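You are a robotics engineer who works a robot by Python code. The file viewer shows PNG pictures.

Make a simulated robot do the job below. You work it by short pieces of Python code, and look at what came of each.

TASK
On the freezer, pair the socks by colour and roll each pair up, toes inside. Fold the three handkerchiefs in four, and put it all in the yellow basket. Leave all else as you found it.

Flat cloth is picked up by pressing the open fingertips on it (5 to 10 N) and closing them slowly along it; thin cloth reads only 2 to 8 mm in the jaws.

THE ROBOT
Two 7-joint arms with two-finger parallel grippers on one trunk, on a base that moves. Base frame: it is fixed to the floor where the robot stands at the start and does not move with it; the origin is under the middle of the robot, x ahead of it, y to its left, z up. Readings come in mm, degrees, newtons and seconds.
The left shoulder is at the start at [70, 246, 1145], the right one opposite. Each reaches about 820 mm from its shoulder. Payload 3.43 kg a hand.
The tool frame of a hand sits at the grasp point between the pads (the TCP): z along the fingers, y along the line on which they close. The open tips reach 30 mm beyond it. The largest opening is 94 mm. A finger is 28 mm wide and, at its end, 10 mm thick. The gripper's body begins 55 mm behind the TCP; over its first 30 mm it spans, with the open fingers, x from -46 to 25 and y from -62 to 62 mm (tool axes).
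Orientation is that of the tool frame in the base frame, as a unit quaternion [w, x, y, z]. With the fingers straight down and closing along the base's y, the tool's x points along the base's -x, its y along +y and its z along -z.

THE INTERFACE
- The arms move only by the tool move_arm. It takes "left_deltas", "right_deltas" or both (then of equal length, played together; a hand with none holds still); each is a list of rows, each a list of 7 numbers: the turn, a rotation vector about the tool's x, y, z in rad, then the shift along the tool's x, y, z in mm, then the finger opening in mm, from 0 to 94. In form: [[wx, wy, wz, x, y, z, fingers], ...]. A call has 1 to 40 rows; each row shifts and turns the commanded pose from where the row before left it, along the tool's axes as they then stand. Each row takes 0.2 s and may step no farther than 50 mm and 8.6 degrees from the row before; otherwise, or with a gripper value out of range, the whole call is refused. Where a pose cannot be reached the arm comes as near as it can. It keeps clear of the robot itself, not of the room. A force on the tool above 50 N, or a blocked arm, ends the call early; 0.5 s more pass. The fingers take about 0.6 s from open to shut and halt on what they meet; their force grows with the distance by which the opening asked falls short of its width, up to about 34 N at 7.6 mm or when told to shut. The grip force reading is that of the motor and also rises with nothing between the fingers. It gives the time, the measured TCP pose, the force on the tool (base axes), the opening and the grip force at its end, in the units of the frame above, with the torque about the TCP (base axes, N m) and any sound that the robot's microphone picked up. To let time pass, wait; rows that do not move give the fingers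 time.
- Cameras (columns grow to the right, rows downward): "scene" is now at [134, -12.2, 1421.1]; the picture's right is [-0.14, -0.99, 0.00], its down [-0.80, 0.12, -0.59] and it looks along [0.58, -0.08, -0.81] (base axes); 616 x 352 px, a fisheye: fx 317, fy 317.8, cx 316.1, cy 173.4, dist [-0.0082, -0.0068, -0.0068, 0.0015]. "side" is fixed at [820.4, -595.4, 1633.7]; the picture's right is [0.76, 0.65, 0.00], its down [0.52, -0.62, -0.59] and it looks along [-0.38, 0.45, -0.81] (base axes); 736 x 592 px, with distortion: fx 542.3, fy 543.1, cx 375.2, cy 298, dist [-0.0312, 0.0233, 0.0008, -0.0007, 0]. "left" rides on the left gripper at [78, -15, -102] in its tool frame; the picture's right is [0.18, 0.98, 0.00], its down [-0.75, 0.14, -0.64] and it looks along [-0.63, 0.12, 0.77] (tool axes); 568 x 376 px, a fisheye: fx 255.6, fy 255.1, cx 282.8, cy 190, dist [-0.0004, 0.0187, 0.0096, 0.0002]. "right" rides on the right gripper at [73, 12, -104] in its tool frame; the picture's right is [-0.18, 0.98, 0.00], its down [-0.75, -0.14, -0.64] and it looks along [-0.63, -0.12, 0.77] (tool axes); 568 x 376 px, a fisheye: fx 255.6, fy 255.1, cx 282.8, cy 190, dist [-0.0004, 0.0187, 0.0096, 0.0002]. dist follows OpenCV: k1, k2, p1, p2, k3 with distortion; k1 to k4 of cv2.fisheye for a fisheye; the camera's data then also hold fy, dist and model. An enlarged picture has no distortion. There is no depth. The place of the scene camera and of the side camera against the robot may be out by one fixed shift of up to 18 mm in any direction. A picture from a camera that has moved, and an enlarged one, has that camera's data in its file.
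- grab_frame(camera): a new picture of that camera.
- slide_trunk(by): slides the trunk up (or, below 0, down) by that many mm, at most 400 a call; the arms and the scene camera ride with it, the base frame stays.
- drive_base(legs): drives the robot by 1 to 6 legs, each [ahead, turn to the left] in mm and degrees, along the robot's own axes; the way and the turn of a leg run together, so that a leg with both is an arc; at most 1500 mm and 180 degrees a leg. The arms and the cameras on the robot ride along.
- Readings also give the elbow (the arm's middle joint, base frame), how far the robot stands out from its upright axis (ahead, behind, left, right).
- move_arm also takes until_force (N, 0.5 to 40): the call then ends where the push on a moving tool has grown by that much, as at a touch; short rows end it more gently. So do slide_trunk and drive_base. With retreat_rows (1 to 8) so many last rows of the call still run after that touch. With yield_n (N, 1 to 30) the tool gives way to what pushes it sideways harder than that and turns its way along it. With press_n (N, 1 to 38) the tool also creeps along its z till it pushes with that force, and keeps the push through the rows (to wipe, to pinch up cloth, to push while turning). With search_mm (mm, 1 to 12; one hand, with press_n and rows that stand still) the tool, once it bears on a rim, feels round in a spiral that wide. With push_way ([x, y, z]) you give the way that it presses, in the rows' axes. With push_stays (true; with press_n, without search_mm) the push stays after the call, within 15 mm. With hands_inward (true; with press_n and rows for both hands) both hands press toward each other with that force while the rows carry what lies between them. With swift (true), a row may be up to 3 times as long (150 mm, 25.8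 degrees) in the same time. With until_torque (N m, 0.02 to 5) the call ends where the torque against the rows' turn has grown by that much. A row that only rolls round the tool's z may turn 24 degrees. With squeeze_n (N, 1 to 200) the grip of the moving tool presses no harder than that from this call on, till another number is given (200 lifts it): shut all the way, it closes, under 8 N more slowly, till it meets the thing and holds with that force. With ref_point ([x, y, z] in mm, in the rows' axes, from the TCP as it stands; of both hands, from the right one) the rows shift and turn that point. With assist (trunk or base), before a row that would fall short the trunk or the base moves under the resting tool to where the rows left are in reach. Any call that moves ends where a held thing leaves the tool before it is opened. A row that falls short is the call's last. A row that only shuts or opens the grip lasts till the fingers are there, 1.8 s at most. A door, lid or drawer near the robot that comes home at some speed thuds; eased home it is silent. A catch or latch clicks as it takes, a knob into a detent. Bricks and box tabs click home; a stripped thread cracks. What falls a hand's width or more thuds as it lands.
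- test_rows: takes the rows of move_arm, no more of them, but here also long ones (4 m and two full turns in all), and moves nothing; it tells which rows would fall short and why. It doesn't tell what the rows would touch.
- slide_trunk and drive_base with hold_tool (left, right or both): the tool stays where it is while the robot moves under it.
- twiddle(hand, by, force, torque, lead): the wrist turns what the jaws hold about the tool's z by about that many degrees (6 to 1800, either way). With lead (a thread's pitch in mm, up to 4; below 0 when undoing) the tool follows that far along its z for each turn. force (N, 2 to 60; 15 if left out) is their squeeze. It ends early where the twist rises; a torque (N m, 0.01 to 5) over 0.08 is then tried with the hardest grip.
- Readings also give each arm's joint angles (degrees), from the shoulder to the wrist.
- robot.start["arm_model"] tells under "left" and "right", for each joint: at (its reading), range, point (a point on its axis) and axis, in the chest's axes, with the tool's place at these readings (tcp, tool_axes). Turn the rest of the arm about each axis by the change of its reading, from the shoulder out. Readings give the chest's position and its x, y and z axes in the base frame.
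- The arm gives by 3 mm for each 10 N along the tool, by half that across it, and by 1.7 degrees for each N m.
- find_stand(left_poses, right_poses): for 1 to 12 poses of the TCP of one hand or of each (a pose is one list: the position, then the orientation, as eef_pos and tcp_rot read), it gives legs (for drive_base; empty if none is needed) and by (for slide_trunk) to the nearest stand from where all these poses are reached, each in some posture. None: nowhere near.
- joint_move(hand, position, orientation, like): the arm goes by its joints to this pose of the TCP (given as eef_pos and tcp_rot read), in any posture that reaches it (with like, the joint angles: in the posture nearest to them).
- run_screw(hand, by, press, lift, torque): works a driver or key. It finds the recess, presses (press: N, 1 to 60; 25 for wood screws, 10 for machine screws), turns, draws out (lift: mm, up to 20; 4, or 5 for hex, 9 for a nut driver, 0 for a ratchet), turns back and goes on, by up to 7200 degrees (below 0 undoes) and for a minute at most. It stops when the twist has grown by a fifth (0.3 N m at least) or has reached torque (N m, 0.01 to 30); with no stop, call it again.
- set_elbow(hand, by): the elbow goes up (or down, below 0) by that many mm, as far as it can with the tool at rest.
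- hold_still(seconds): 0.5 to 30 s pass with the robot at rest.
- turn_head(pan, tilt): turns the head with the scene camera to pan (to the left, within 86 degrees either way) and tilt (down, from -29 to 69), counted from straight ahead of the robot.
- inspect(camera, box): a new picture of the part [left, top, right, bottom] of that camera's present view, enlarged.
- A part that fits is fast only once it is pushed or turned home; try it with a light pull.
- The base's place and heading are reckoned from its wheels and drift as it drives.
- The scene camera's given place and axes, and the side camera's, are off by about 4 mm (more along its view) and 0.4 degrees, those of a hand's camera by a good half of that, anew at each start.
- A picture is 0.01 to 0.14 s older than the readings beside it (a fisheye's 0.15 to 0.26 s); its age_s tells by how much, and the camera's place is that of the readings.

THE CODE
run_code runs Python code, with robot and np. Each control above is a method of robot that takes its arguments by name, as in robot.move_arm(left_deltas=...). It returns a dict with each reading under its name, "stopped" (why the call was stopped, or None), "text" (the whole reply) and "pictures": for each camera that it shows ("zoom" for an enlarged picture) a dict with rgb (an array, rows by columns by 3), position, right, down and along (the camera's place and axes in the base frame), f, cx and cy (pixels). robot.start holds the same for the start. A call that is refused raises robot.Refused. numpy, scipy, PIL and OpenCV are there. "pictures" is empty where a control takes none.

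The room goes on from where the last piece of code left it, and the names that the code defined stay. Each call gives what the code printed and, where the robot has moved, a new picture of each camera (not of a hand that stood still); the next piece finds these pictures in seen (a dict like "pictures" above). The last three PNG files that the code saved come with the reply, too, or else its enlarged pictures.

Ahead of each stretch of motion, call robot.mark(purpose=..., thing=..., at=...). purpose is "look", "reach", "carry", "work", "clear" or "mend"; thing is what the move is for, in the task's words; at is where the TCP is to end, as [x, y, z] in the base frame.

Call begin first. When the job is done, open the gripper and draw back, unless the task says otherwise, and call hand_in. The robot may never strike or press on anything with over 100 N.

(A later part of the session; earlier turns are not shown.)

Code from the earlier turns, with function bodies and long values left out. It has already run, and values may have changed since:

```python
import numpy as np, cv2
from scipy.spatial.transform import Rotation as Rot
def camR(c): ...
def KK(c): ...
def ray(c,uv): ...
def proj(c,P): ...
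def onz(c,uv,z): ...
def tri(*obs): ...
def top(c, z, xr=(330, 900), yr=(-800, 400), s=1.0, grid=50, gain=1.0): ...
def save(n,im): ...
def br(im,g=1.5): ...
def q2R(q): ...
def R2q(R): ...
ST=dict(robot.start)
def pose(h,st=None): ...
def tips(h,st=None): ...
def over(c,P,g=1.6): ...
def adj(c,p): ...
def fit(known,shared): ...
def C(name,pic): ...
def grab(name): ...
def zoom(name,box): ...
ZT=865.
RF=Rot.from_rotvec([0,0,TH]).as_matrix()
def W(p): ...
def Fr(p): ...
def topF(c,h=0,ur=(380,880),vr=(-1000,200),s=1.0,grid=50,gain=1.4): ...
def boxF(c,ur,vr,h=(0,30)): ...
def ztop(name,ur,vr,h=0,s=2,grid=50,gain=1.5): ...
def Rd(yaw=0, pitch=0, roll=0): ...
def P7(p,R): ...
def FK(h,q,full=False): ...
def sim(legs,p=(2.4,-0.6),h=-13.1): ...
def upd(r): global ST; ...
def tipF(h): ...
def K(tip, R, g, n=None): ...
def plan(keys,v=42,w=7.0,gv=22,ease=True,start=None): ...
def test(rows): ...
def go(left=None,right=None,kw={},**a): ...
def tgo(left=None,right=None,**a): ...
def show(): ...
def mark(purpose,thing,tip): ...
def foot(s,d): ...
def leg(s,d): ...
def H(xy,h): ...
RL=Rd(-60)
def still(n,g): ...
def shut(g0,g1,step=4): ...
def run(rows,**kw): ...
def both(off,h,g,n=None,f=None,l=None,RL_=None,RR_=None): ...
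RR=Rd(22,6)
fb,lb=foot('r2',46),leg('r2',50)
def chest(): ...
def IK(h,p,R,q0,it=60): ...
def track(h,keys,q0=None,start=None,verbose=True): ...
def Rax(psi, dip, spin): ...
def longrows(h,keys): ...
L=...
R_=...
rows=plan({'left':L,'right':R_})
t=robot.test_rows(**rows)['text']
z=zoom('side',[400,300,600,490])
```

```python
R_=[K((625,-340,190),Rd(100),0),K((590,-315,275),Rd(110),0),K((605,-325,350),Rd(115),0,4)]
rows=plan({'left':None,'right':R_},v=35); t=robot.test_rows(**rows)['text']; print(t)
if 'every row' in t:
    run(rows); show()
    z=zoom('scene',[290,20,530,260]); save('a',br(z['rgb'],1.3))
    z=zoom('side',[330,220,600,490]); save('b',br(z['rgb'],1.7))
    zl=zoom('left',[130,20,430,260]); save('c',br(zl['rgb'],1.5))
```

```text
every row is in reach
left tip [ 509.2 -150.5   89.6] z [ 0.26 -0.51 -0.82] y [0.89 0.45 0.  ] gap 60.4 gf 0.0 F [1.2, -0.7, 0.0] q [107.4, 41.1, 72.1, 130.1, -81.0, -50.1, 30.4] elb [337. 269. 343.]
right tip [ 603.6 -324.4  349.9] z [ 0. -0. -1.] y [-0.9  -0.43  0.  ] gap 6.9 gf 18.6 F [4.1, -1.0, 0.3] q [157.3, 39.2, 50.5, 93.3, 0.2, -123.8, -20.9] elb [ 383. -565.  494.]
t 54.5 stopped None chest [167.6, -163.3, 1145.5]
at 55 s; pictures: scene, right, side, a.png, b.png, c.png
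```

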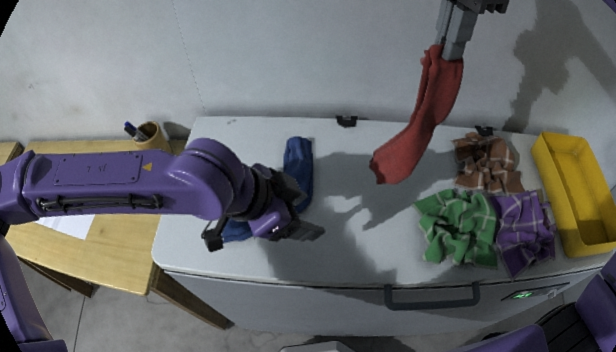

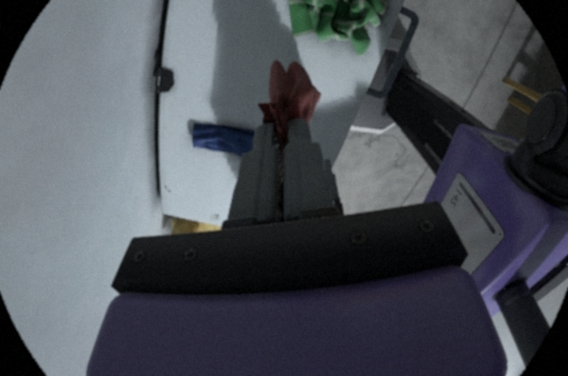

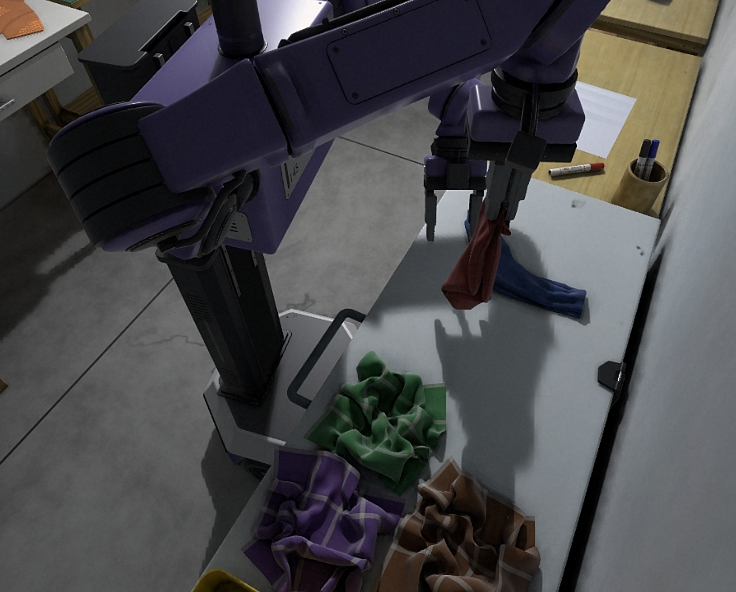

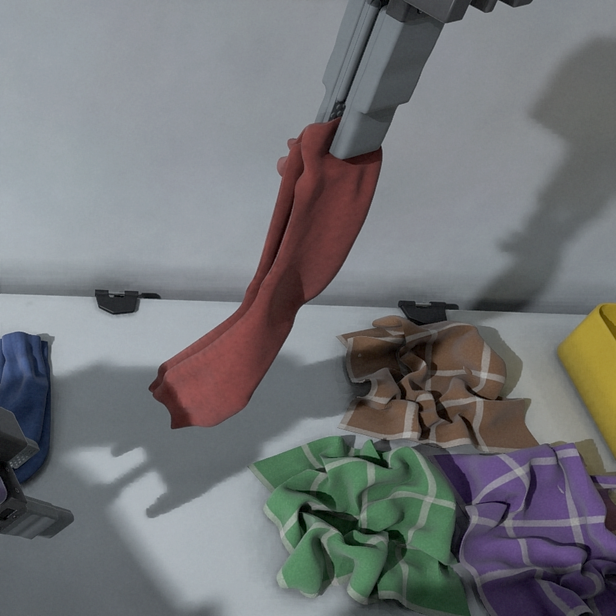

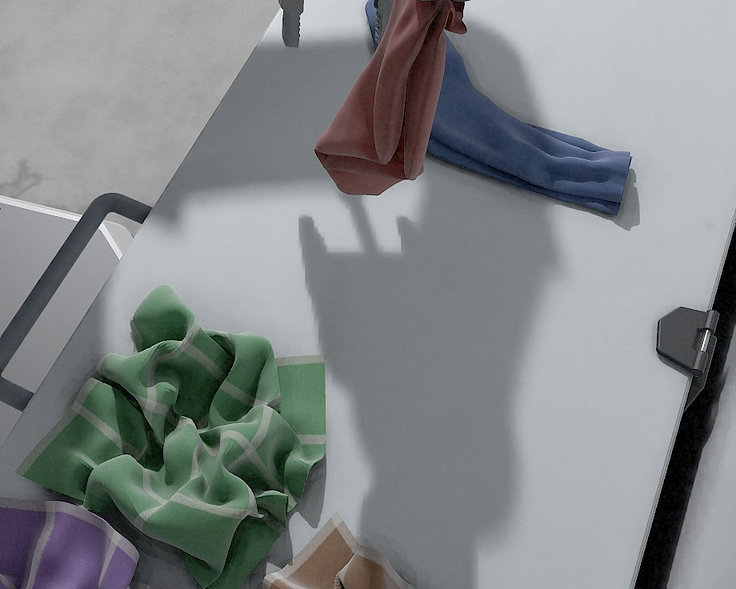

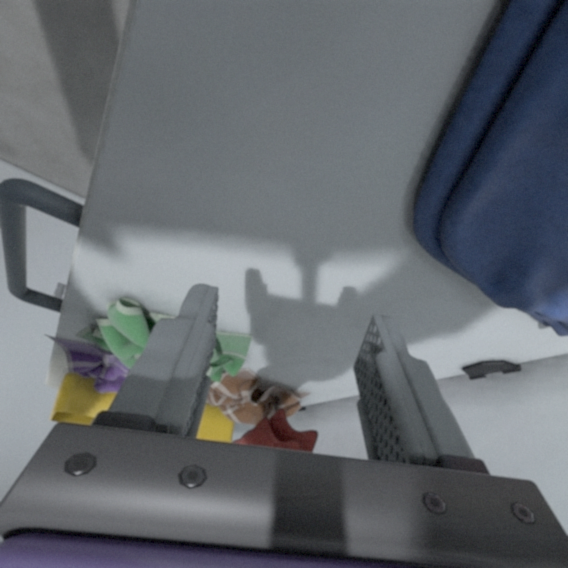

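```python
za=zoom('scene',[355,130,425,200]); save('a',br(za['rgb'],1.4))
zb=zoom('side',[420,230,530,320]); save('b',br(zb['rgb'],1.9))
zc=zoom('left',[225,180,325,260]); save('c',br(zc['rgb'],1.7))
```

```text
at 55 s; pictures: a.png, b.png, c.png
```

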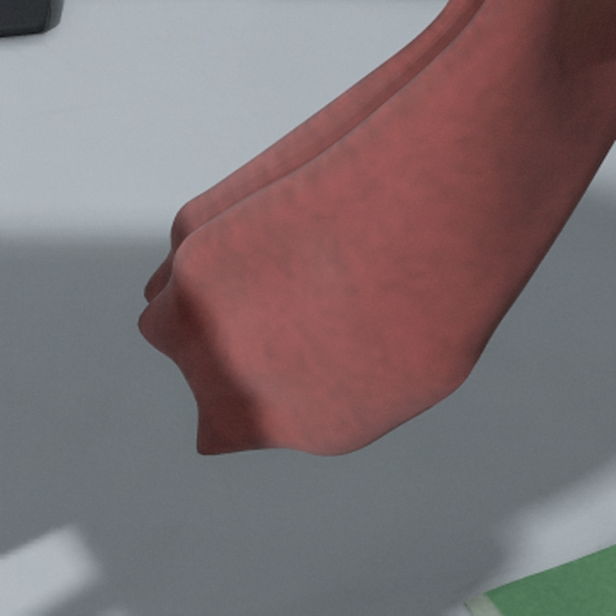

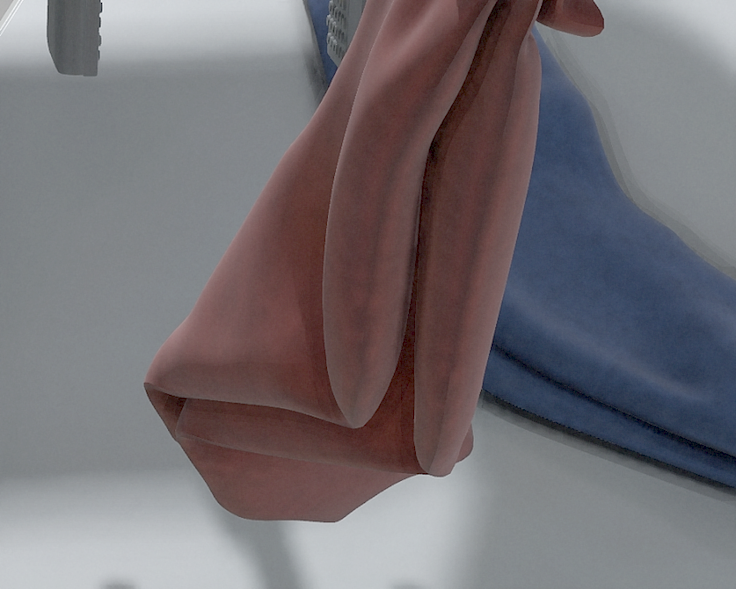

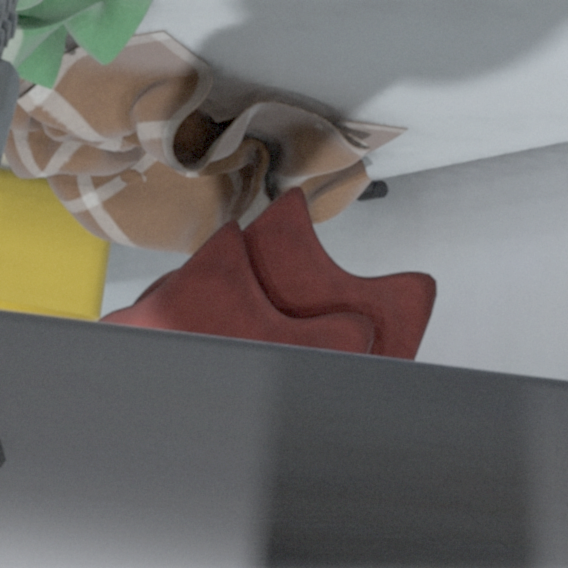

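```python
def T_(*o):
    p,e=tri(*o); print(Fr(p).round(1),e); return Fr(p)
t1=T_((za,(202,452)),(zc,(232,223)))
t2=T_((za,(141,323)),(zc,(368,318)))
t3=T_((za,(146,293)),(zc,(432,278)))
print('bend point on heel side');T_((za,(465,385)),(zb,(147,385)))
print('heel');T_((z if False else zoom('scene',[290,20,530,260]),(305,303)),(zb,(358,427)))
def epi(c1,uv,c2,hs):
    return [(h,Fr(onz(c1,uv,ZT+h)[0])[:2].round().tolist(),proj(c2,onz(c1,uv,ZT+h))[0].round().tolist()) for h in hs]
print(epi(za,(335,455),zb,range(60,150,15)))
print(epi(za,(175,265),zb,range(90,190,15)))
print(proj(zb,W([t1,t2,t3])).round())
```

```text
[ 569.  -261.4  104.7] [0.2, 0.2]
[ 593.2 -246.7  120.3] [0.9, 0.9]
[ 610.9 -250.2  109.4] [0.9, 0.9]
bend point on heel side
[ 550.  -306.4  159.9] [1.0, 1.0]
heel
[ 602.7 -341.3  220.2] [2.1, 2.1]
[(60, [601.0, -304.0], [313.0, 716.0]), (75, [590.0, -300.0], [286.0, 651.0]), (90, [580.0, -296.0], [259.0, 584.0]), (105, [570.0, -292.0], [232.0, 517.0]), (120, [559.0, -288.0], [204.0, 448.0]), (135, [549.0, -284.0], [176.0, 377.0])]
[(90, [637.0, -261.0], [548.0, 565.0]), (105, [625.0, -258.0], [513.0, 498.0]), (120, [612.0, -255.0], [478.0, 430.0]), (135, [600.0, -252.0], [443.0, 360.0]), (150, [588.0, -249.0], [407.0, 289.0]), (165, [576.0, -246.0], [370.0, 217.0]), (180, [564.0, -244.0], [332.0, 144.0])]
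[[279. 419.]
 [412. 371.]
 [472. 439.]]
at 55 s; pictures: 097_zoom.png
```

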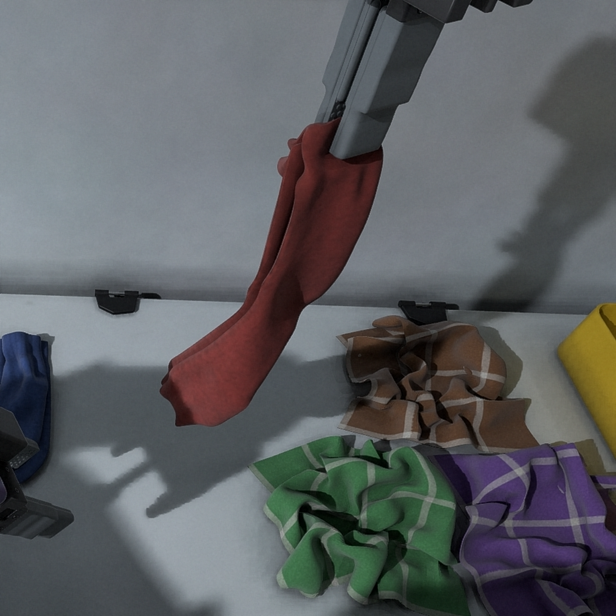

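```python
def zF(R): return RF.T@R[:,2]
Rg=Rax(-105,33,180); cen=np.array([586,-271,125.]); tp=cen+15*zF(Rg)
L=[K(tp-85*zF(Rg)+[-12,0,-8],Rax(-98,37,180),85),K(tp-40*zF(Rg),Rg,85),K(tp,Rg,85,2)]
rows=plan({'left':L,'right':None},v=35); t=robot.test_rows(**rows)['text']; print(t)
track('left',L)
if 'every row' in t:
    mark('reach','toes of the red socks',tp)
    run(rows); show()
    za=zoom('scene',[320,100,460,240]); save('a',br(za['rgb'],1.3))
    zb=zoom('side',[400,200,560,340]); save('b',br(zb['rgb'],1.7))
```

```text
every row is in reach
left [ 589. -214.  155.] [ 87.  27.  94.  92. -33. -67. -37.] err 0.0 elb [393. 213. 271.]
left [ 591. -251.  139.] [ 83.  18.  96.  82. -28. -72. -45.] err 0.0 elb [412. 174. 247.]
left [ 583. -283.  117.] [ 81.  14.  94.  82. -32. -67. -46.] err 0.002 elb [418. 155. 237.]
left tip [ 582.8 -282.7  117.2] z [-0.22 -0.81 -0.54] y [ 0.96 -0.26  0.  ] gap 85.3 gf 0.0 F [0.9, -0.4, 0.5] q [80.6, 14.1, 94.8, 81.4, -31.5, -67.7, -45.9] elb [418. 155. 235.]
right tip [ 603.4 -323.8  350.1] z [ 0.   -0.01 -1.  ] y [-0.9  -0.43  0.  ] gap 6.9 gf 18.8 F [4.3, 0.0, 0.4] q [157.4, 39.0, 50.5, 93.0, 0.5, -124.1, -20.9] elb [ 383. -565.  493.]
t 58.1 stopped None chest [167.5, -163.0, 1144.4]
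at 58 s; pictures: scene, left, side, a.png, b.png
```

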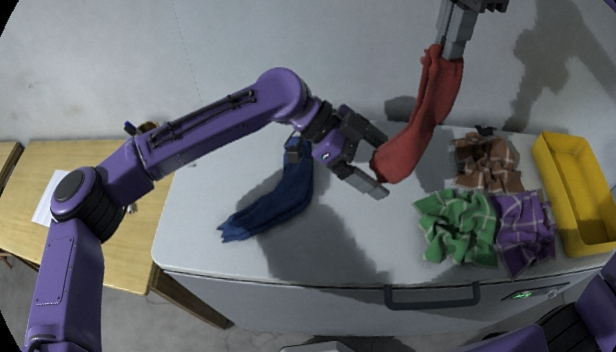

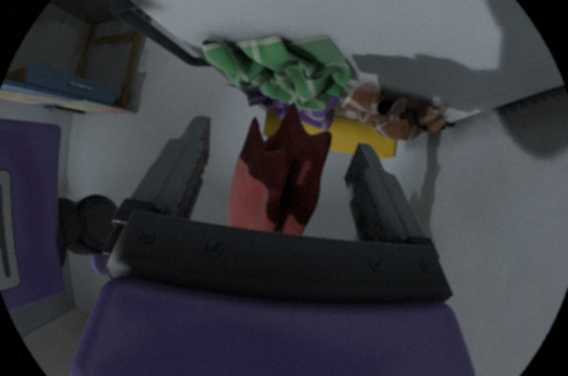

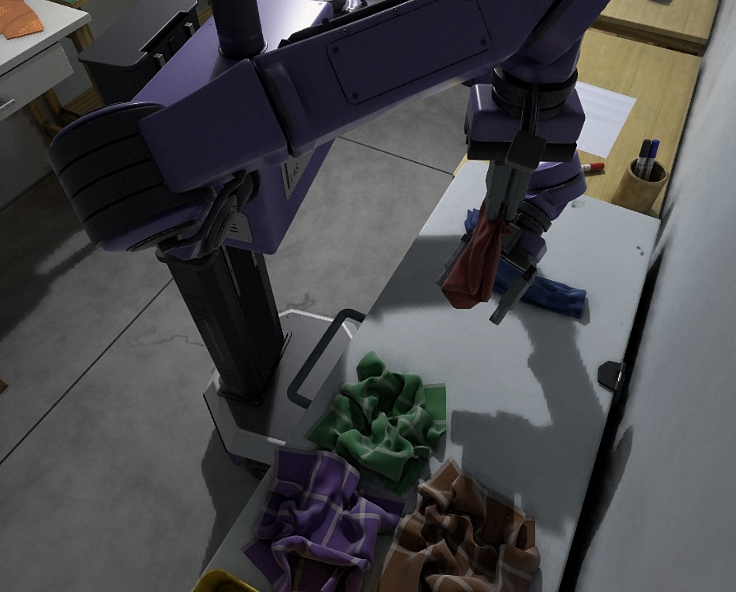

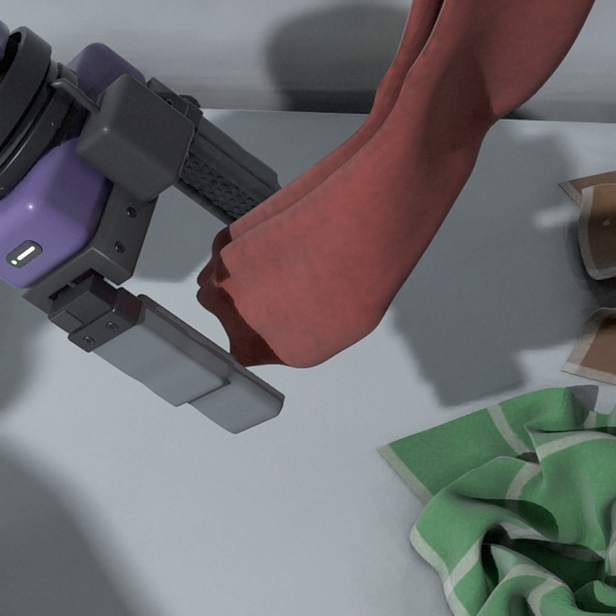

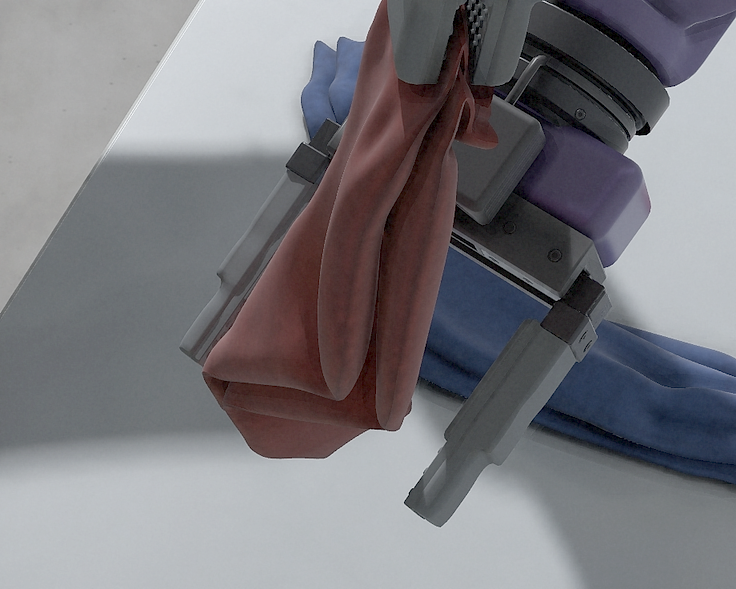

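```python
tp2=tp-7*zF(Rg)+np.array([0,3,-3])
go(left=[K(tp2,Rg,30,3),K(tp2,Rg,0,4),K(tp2,Rg,0,1)]); show()
za=zoom('scene',[320,100,460,240]); save('a',br(za['rgb'],1.3))
zb=zoom('side',[400,200,560,340]); save('b',br(zb['rgb'],1.7))
zc=zoom('left',[200,60,370,240]); save('c',br(zc['rgb'],1.7))
```

```text
left tip [ 584.7 -274.9  117.6] z [-0.22 -0.81 -0.55] y [ 0.97 -0.26 -0.  ] gap 7.6 gf 34.0 F [1.3, -0.8, 0.0] q [81.1, 15.1, 94.5, 81.7, -31.0, -68.2, -45.6] elb [417. 160. 237.]
right tip [ 603.5 -324.1  350. ] z [ 0.   -0.01 -1.  ] y [-0.9  -0.43  0.  ] gap 6.9 gf 18.6 F [4.5, -1.4, -0.1] q [157.4, 39.0, 50.5, 93.1, 0.4, -124.1, -20.9] elb [ 383. -565.  493.]
t 65.2 stopped None chest [167.6, -163.2, 1144.4]
at 65 s; pictures: scene, left, side, a.png, b.png, c.png
```

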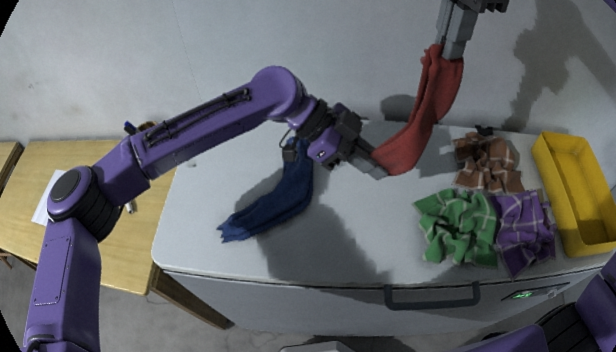

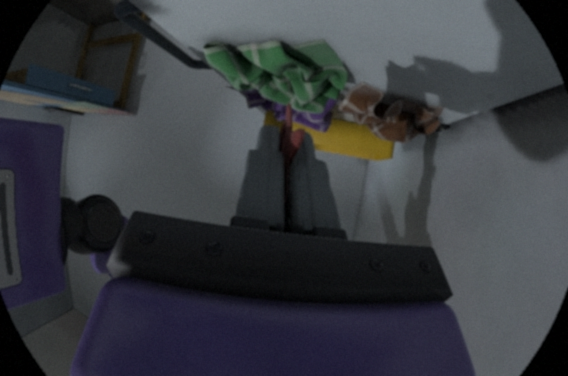

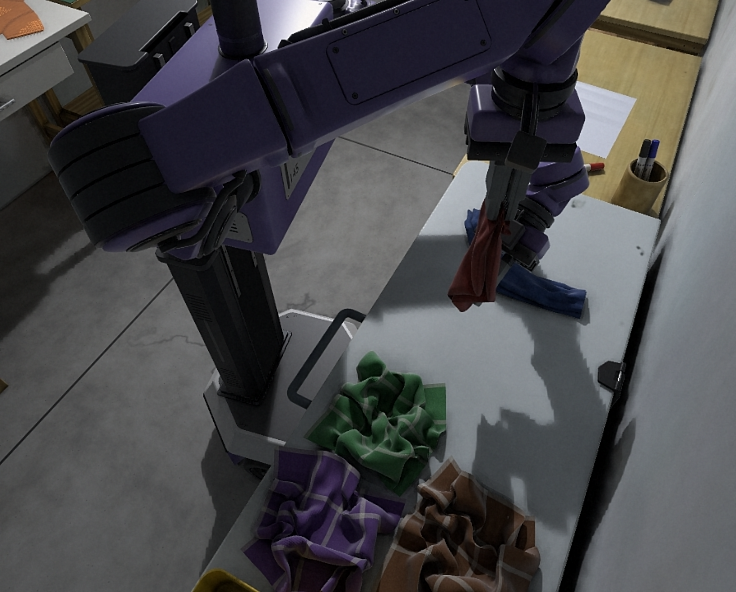

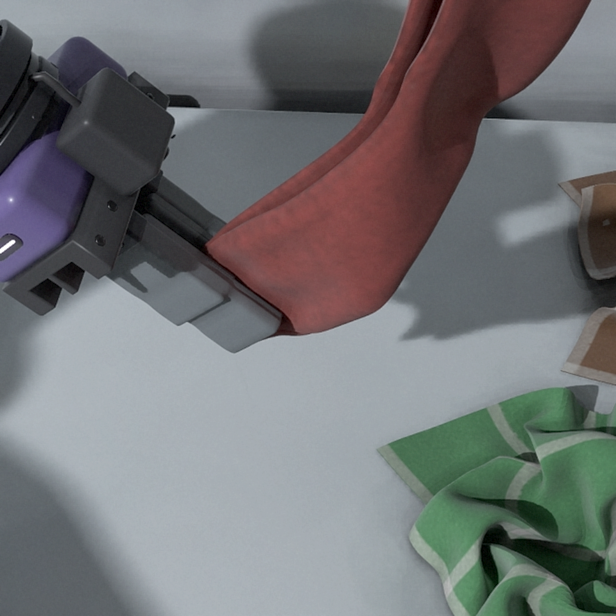

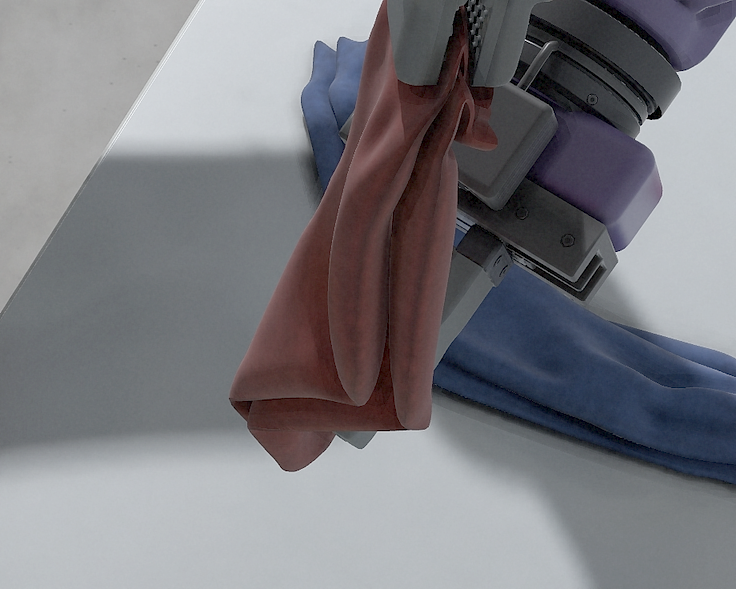

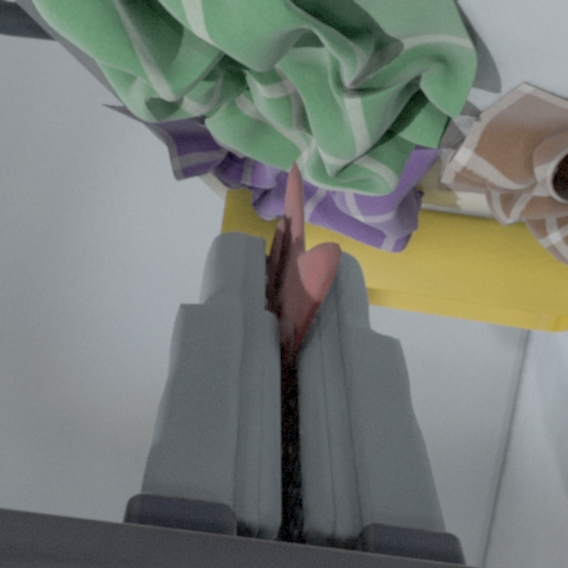

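```python
def wraplen(sig,D,hy=16,r=5,lat=20):
    # taut length from the grip's exit round the fingers to a point D off the axis, after rolling by sig degrees
    a=np.radians(180+sig);T=D*np.array([np.cos(a),np.sin(a)])+lat*min(1,sig/90)*np.array([np.sin(a),-np.cos(a)])
    V=[(-14,-hy),(14,-hy),(14,hy),(-14,hy),(-19,-hy-5),(19,-hy-5),(19,hy+5)];cur=np.array([-14.,0]);Ls=0;hd=180.
    def ang(d,ref): x=np.degrees(np.arctan2(d[1],d[0])); return x+360*np.round((ref-x)/360)
    for v in V:
        v=np.array(v,float);e=ang(v-cur,hd+80);t=ang(T-cur,180+sig)
        if t<=e: break
        Ls+=np.linalg.norm(v-cur);cur=v;hd=e
    return Ls+np.linalg.norm(T-cur)+r*np.radians(ang(T-cur,180+sig)-180)
from scipy.optimize import brentq
def feed(sig,L0): return brentq(lambda D:wraplen(sig,D)-L0,25,400)
print([(s,round(feed(s,212))) for s in range(0,400,45)])
def windkeys(tipL,psi,dip,sigs,L0,zc=14,s0=180,Rg_=0):
    R0=Rax(psi,dip,0);a=zF(R0);n=RF.T@R0[:,0];side=np.cross(n,a)*-1
    if side[0]<0: side=-side
    L=[];R_=[]
    for s in sigs:
        L.append(K(tipL,Rax(psi,dip,s0-s),0))
        R_.append(K(np.array(tipL)+(zc-30)*a+feed(s,L0)*n+20*min(1,s/90)*side,Rd(psi+180,dip),Rg_))
    return L,R_
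psi,dip=-70,16;tipL=np.array([603,-285,130.])
L,R_=windkeys(tipL,psi,dip,[0,45,90,135,180,225,270,315,360,384],212)
print([Fr(k['p']+30*k['R'][:,2]).round().tolist() for k in R_])
rl,rr=longrows('left',L),longrows('right',R_)
print(robot.test_rows(left_deltas=rl,right_deltas=rr)['text'])
track('left',L);track('right',R_[::3])
```

```text
[(0, 226), (45, 218), (90, 204), (135, 186), (180, 166), (225, 147), (270, 129), (315, 110), (360, 91)]
[[619.0, -329.0, 352.0], [628.0, -324.0, 344.0], [636.0, -317.0, 331.0], [634.0, -312.0, 313.0], [632.0, -307.0, 294.0], [630.0, -302.0, 276.0], [629.0, -297.0, 258.0], [627.0, -292.0, 240.0], [625.0, -287.0, 222.0], [624.0, -285.0, 212.0]]
every row is in reach
left [ 603. -285.  130.] [ 95.  24.  71. 107. -69.   2. -23.] err 0.002 elb [398. 205. 294.]
left [ 603. -285.  130.] [ 94.  25.  72. 107. -47.   1.  -0.] err 0.002 elb [397. 206. 288.]
left [ 603. -285.  130.] [ 93.  25.  73. 107. -24.   1.  22.] err 0.0 elb [397. 207. 285.]
left [ 603. -285.  130.] [ 93.  25.  73. 107.  -2.   1.  44.] err 0.0 elb [397. 207. 284.]
left [ 603. -285.  130.] [ 92.  25.  73. 107.  21.   1.  66.] err 0.0 elb [397. 208. 282.]
left [ 603. -285.  130.] [ 92.  25.  74. 107.  43.   1.  88.] err 0.0 elb [396. 208. 280.]
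left [ 603. -285.  130.] [ 91.  26.  75. 107.  65.   2. 110.] err 0.001 elb [396. 209. 275.]
left [ 603. -285.  130.] [ 83.  27.  83. 107.  79.   9. 132.] err 0.002 elb [390. 214. 243.]
left [ 603. -285.  130.] [ 72.  27.  93. 107.  76.  19. 169.] err 0.001 elb [380. 214. 200.]
left [ 603. -285.  130.] [ 44.  19. 122. 107.  58.  46. 172.] err 0.001 elb [336. 167.  87.]
right [ 619. -329.  352.] [ 154.   46.   51.   89.    5. -119.  -23.] err 0.0 elb [ 392. -591.  466.]
right [ 634. -312.  313.] [ 149.   46.   52.   91.   -2. -112.  -27.] err 0.0 elb [ 408. -586.  457.]
right [ 629. -297.  258.] [ 145.   48.   51.   98.  -11. -101.  -29.] err 0.0 elb [ 416. -594.  441.]
right [ 624. -285.  212.] [141.  49.  51. 103. -18. -93. -31.] err 0.0 elb [ 425. -595.  429.]
at 65 s; pictures: scene, side
```

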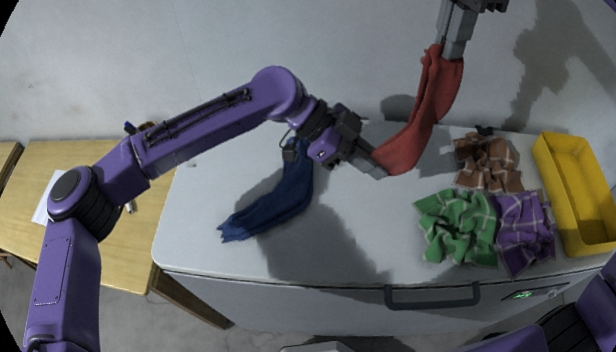

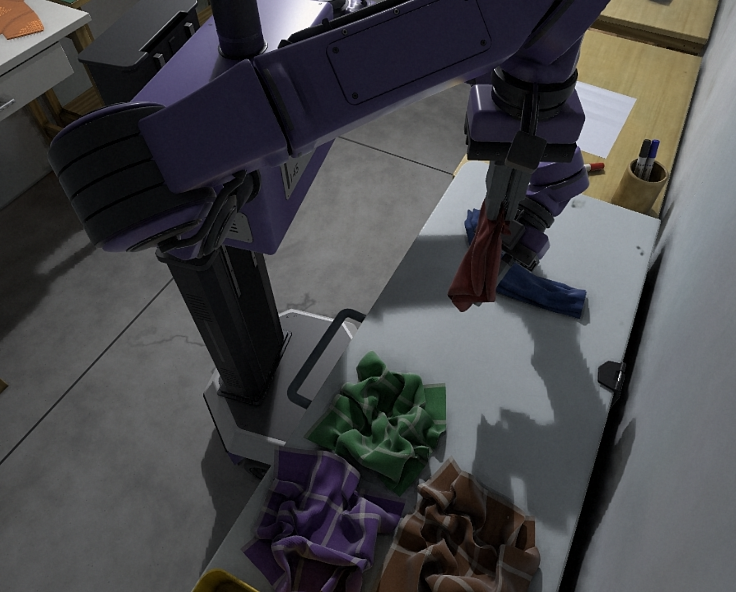

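```python
mark('work','red socks',tipL)
L,R_=windkeys(tipL,psi,dip,[0,40,80,120],210)
rows=plan({'left':L,'right':R_},w=8); t=robot.test_rows(**rows)['text']; print(t,len(rows['left_deltas']))
def looks(boxs=[330,70,490,230],boxd=[400,190,580,360]):
    global za,zb
    za=zoom('scene',boxs); save('a',br(za['rgb'],1.3))
    zb=zoom('side',boxd); save('b',br(zb['rgb'],1.7))
if 'every row' in t:
    run(rows); show(); looks()
```

```text
every row is in reach 21
left tip [ 602.7 -284.9  130.6] z [ 0.33 -0.9  -0.27] y [-0.55  0.05 -0.84] gap 7.6 gf 34.4 F [-1.3, 0.3, 1.4] q [92.8, 25.1, 72.9, 107.4, -7.6, 1.2, 34.5] elb [397. 208. 284.]
right tip [ 634.3 -313.   317. ] z [-0.09  0.26 -0.96] y [-0.94 -0.34 -0.  ] gap 6.9 gf 19.2 F [5.6, -1.5, 1.3] q [148.7, 45.8, 52.0, 90.1, -1.5, -112.3, -26.8] elb [ 407. -587.  457.]
t 70.0 stopped None chest [167.4, -163.2, 1144.5]
at 70 s; pictures: scene, right, left, side, a.png, b.png
```

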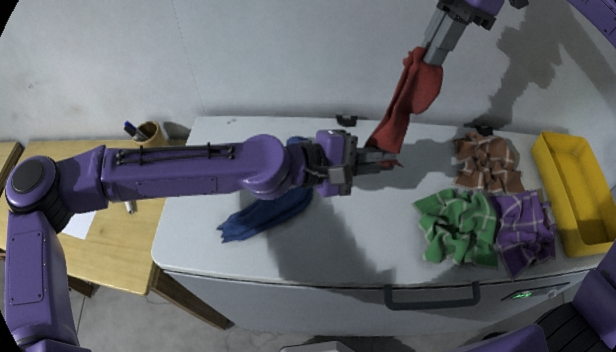

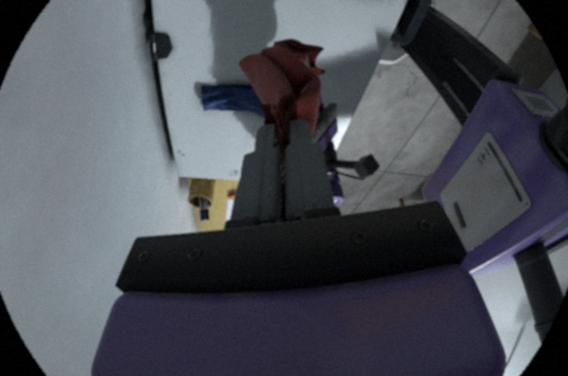

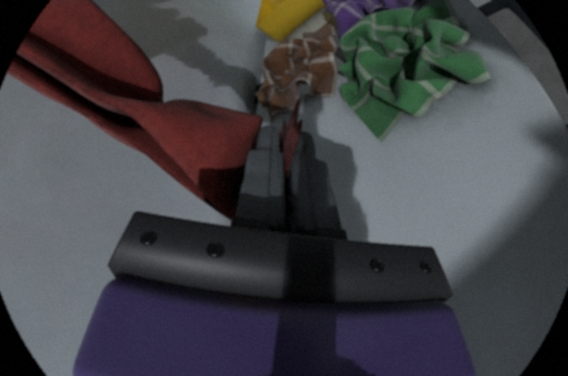

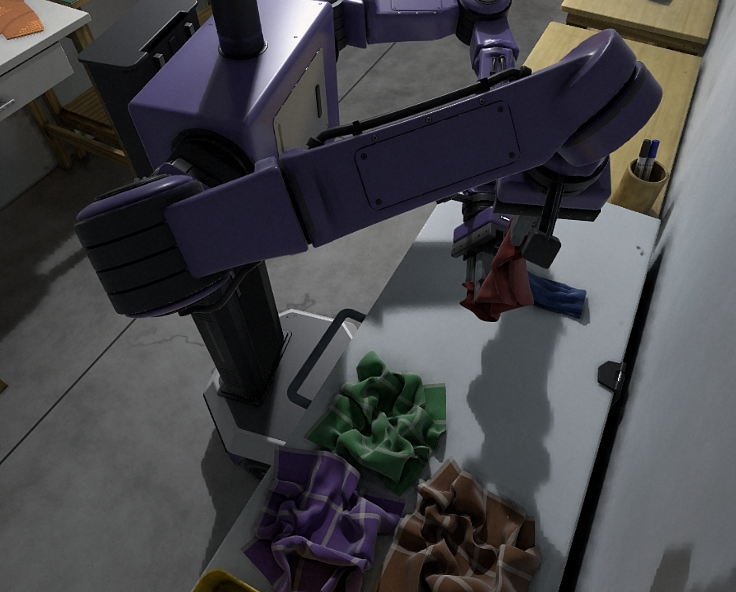

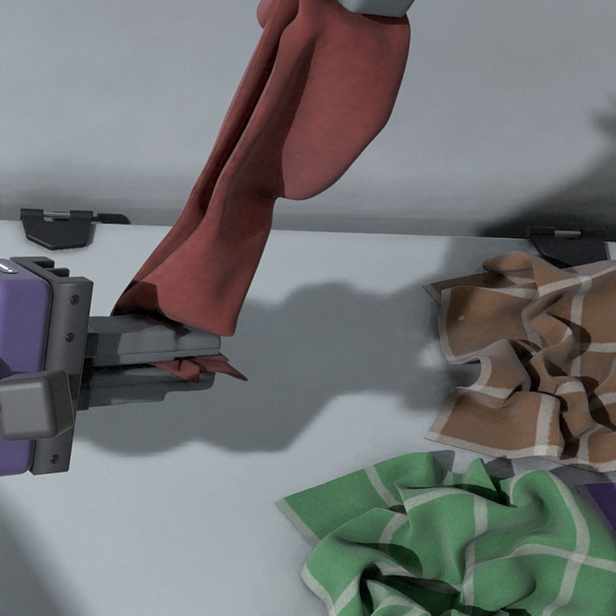

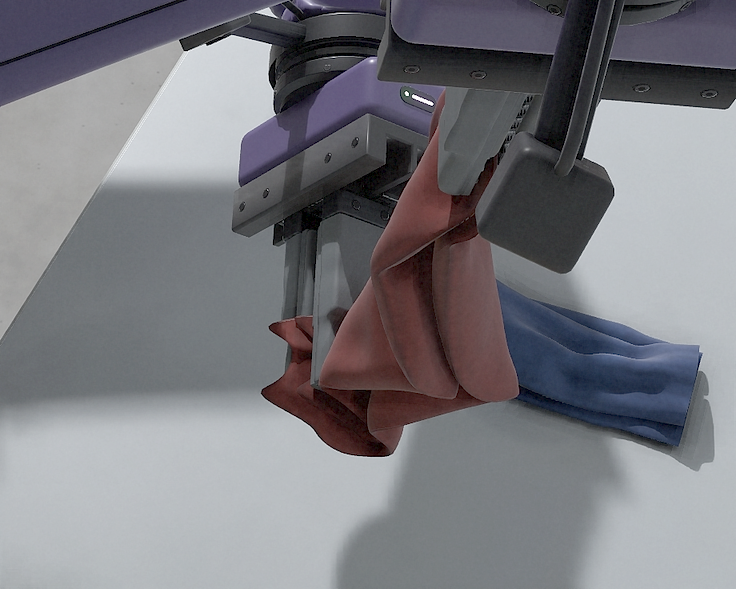

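```python
F0=np.array(ST['right_wrist_force'])
def windstep(sigs,L0,zc=14):
    L,R_=windkeys(tipL,psi,dip,sigs,L0,zc)
    run(plan({'left':L,'right':R_},w=8,ease=False)); F=np.array(ST['right_wrist_force'])-F0; print(sigs[-1],L0,F.round(1),tipF('right').round()); return -F[2]
ten=windstep([150,180],221)
if ten<3: ten=windstep([210,240],224)
show(); looks()
```

```text
180 221 [-0.5  0.3 -0.2] [ 633. -309.  304.]
240 224 [-0.5  0.3 -0.4] [ 631. -303.  280.]
left tip [ 603.3 -285.2  129.9] z [ 0.32 -0.91 -0.27] y [-0.39 -0.39  0.83] gap 7.5 gf 34.5 F [-2.2, 0.3, 0.9] q [92.3, 25.1, 73.3, 106.9, 55.2, 0.3, 92.2] elb [397. 208. 282.]
right tip [ 631.2 -302.7  280.1] z [-0.09  0.26 -0.96] y [-0.94 -0.33 -0.  ] gap 6.9 gf 18.5 F [5.1, -1.2, 0.9] q [146.8, 47.1, 51.2, 95.6, -7.4, -105.0, -28.0] elb [ 412. -591.  448.]
t 74.8 stopped None chest [167.7, -163.3, 1144.5]
at 75 s; pictures: scene, right, left, side, a.png, b.png
```

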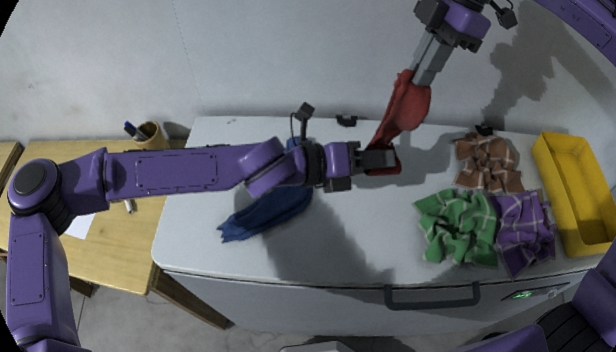

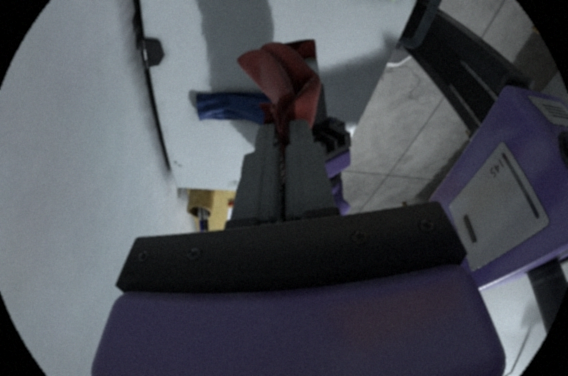

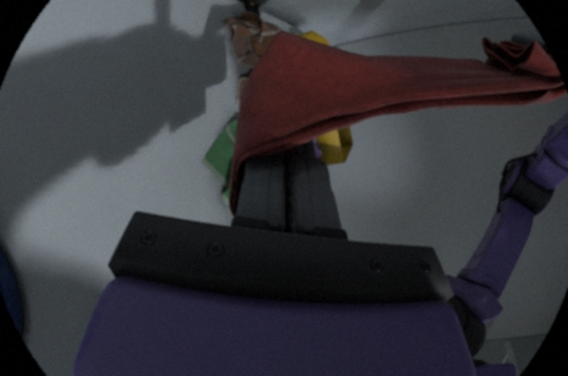

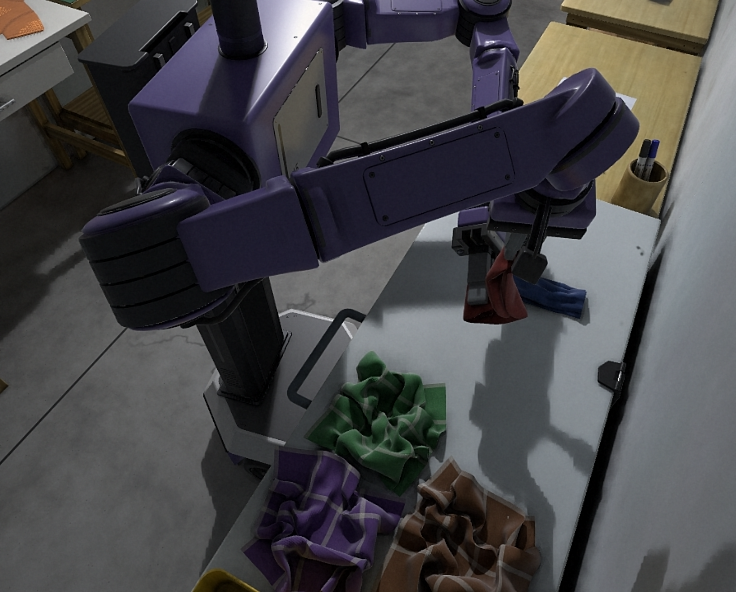

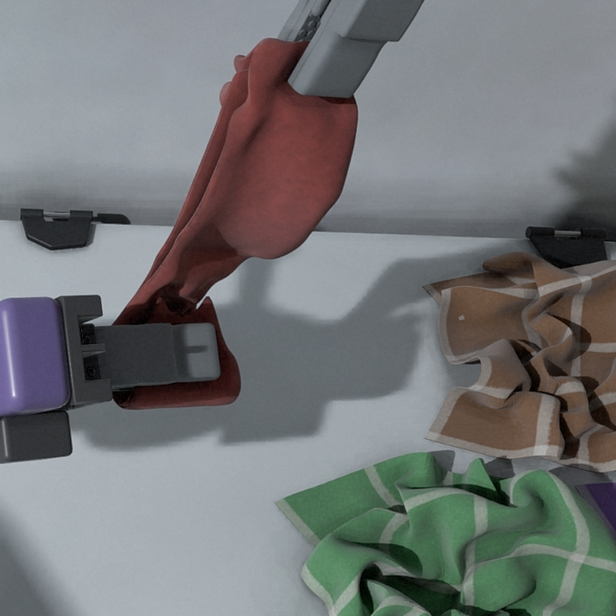

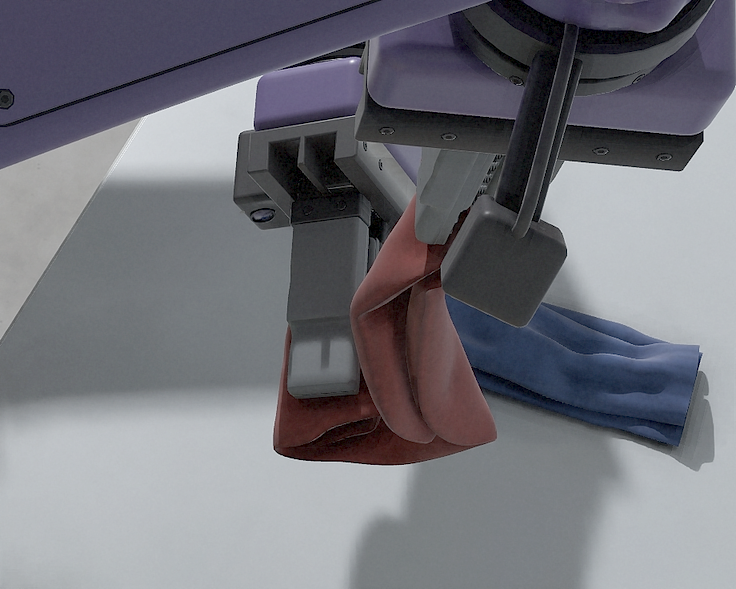

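```python
ten=windstep([270,300],233,zc=16)
if ten<3: ten=windstep([330,360],238 if ten<1.2 else 233,zc=18)
show(); looks()
```

```text
300 233 [-0.8  0.6 -1.7] [ 629. -301.  266.]
360 233 [-0.2  0.9 -0.7] [ 629. -296.  241.]
left tip [ 603.3 -284.9  129.3] z [ 0.33 -0.9  -0.28] y [ 0.94  0.34 -0.  ] gap 7.3 gf 33.7 F [-0.5, -0.4, 0.6] q [69.7, 27.1, 95.9, 107.2, 73.4, 20.9, 167.6] elb [376. 212. 188.]
right tip [ 628.7 -296.1  240.6] z [-0.1   0.26 -0.96] y [-0.94 -0.35  0.  ] gap 6.9 gf 18.1 F [5.4, -0.6, 0.6] q [144.0, 48.5, 50.3, 100.1, -13.1, -98.3, -30.8] elb [ 418. -595.  438.]
t 79.1 stopped None chest [167.7, -163.2, 1144.6]
at 80 s; pictures: scene, right, left, side, a.png, b.png
```

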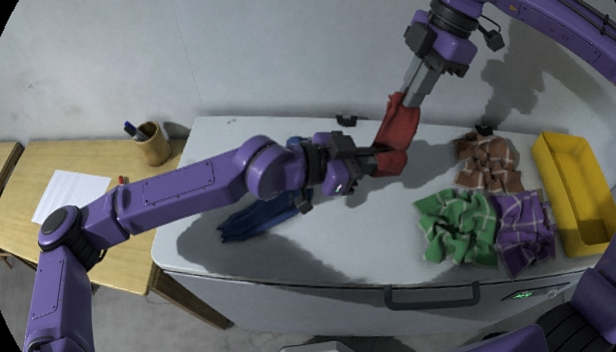

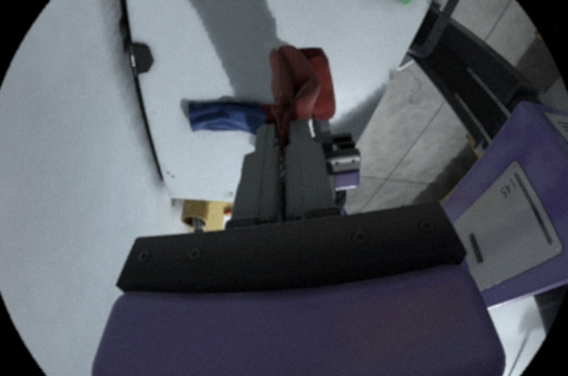

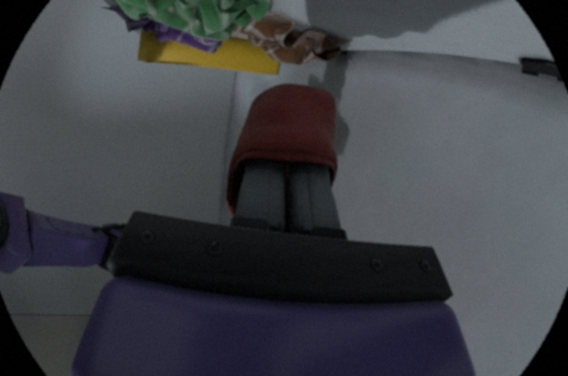

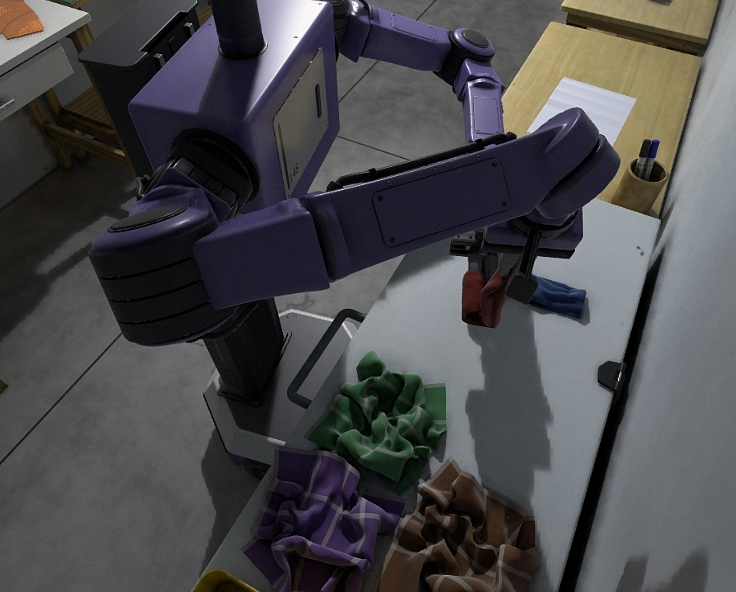

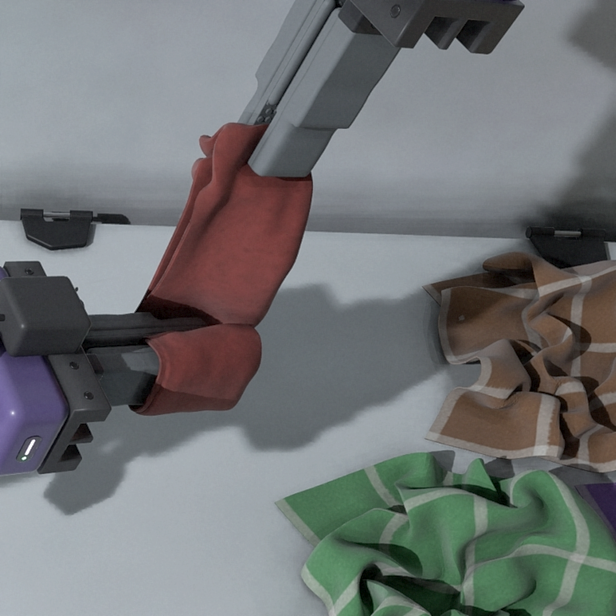

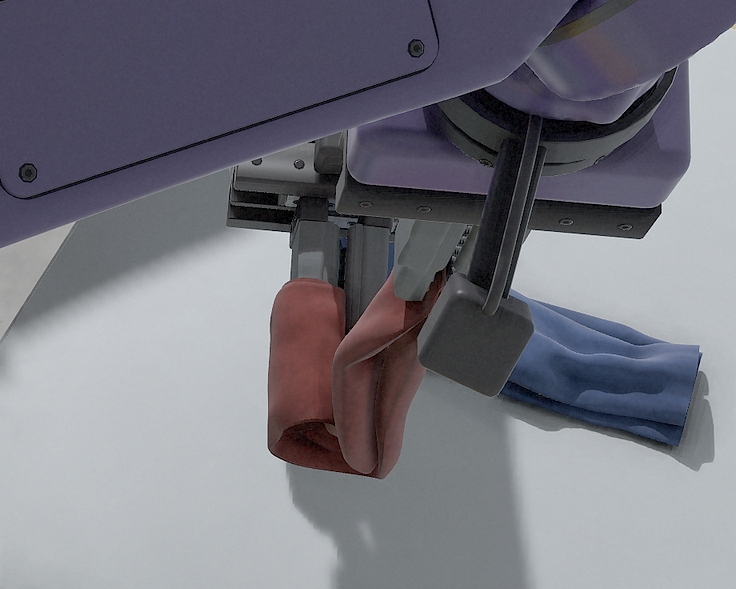

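```python
def frameW():
    R0=Rax(psi,dip,0);a=zF(R0);n=RF.T@R0[:,0];s=np.cross(a,n)
    if s[0]<0: s=-s
    return a,n,s
def rp(s_,n_,z_):
    a,n,s=frameW(); return np.array(tipL)+(z_-30)*a+n_*n+s_*s
def Rr(tilt,extra=0):
    # right hand square to the roll; tilt>0: body leans toward the robot ; extra: body leans away from the left hand
    a,n,s=frameW(); 
    return RF@Rot.from_rotvec(a*np.radians(tilt)*np.sign(np.cross(a,n)@-s)).as_matrix()@RF.T@Rd(psi+180,dip+extra)
def invol(phi,l0,R=24):
    p=np.radians(phi);l=l0-R*p; return R*np.cos(p)-l*np.sin(p),R*np.sin(p)+l*np.cos(p)
print(zF(Rr(35)).round(2),[np.round(invol(p,113)).tolist() for p in(0,30,60,90,120,135)])
over_=[K(rp(*invol(p,113),18),Rr(t),0) for p,t in((25,10),(50,20),(75,30),(100,38),(120,40))]
rest=[K(rp(*invol(120,113),18),Rr(40),22),K(rp(-75,40,26),Rr(40),60),K(rp(-40,50,34),Rr(38),85),K(rp(8,-11,34),Rr(35),85)]
print(robot.test_rows(right_deltas=longrows('right',over_+rest))['text']); track('right',over_[-1:]+rest)
```

```text
[ 0.46  0.41 -0.79] [[24.0, 113.0], [-29.0, 99.0], [-64.0, 65.0], [-75.0, 24.0], [-66.0, -11.0], [-57.0, -23.0]]
right hand would fall short: row 3, 4, 5, 6, 7, 8, 9 (row 3: joint 4 at its end (1 is at the shoulder); short by 20.0 mm and 5.0 degrees; another posture of the arm reaches the last pose; with assist the robot looks for a place from which the rows are in reach)
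right [ 536. -294.  123.] [146. 104.  35. 144. -96. -78.  -6.] err 0.5 elb [ 291. -706.  223.]
right [ 536. -294.  123.] [142. 102.  39. 144. -96. -77.  -6.] err 0.503 elb [ 291. -707.  231.]
right [ 535. -317.  170.] [141. 106.  55. 144. -77. -84. -10.] err 0.484 elb [ 278. -708.  225.]
right [ 571. -315.  177.] [140.  93.  57. 144. -76. -77. -10.] err 0.292 elb [ 320. -705.  278.]
right [ 611. -283.  118.] [132.  76.  50. 140. -90. -61.  -8.] err 0.036 elb [ 376. -679.  326.]
at 80 s; pictures: scene, side
```

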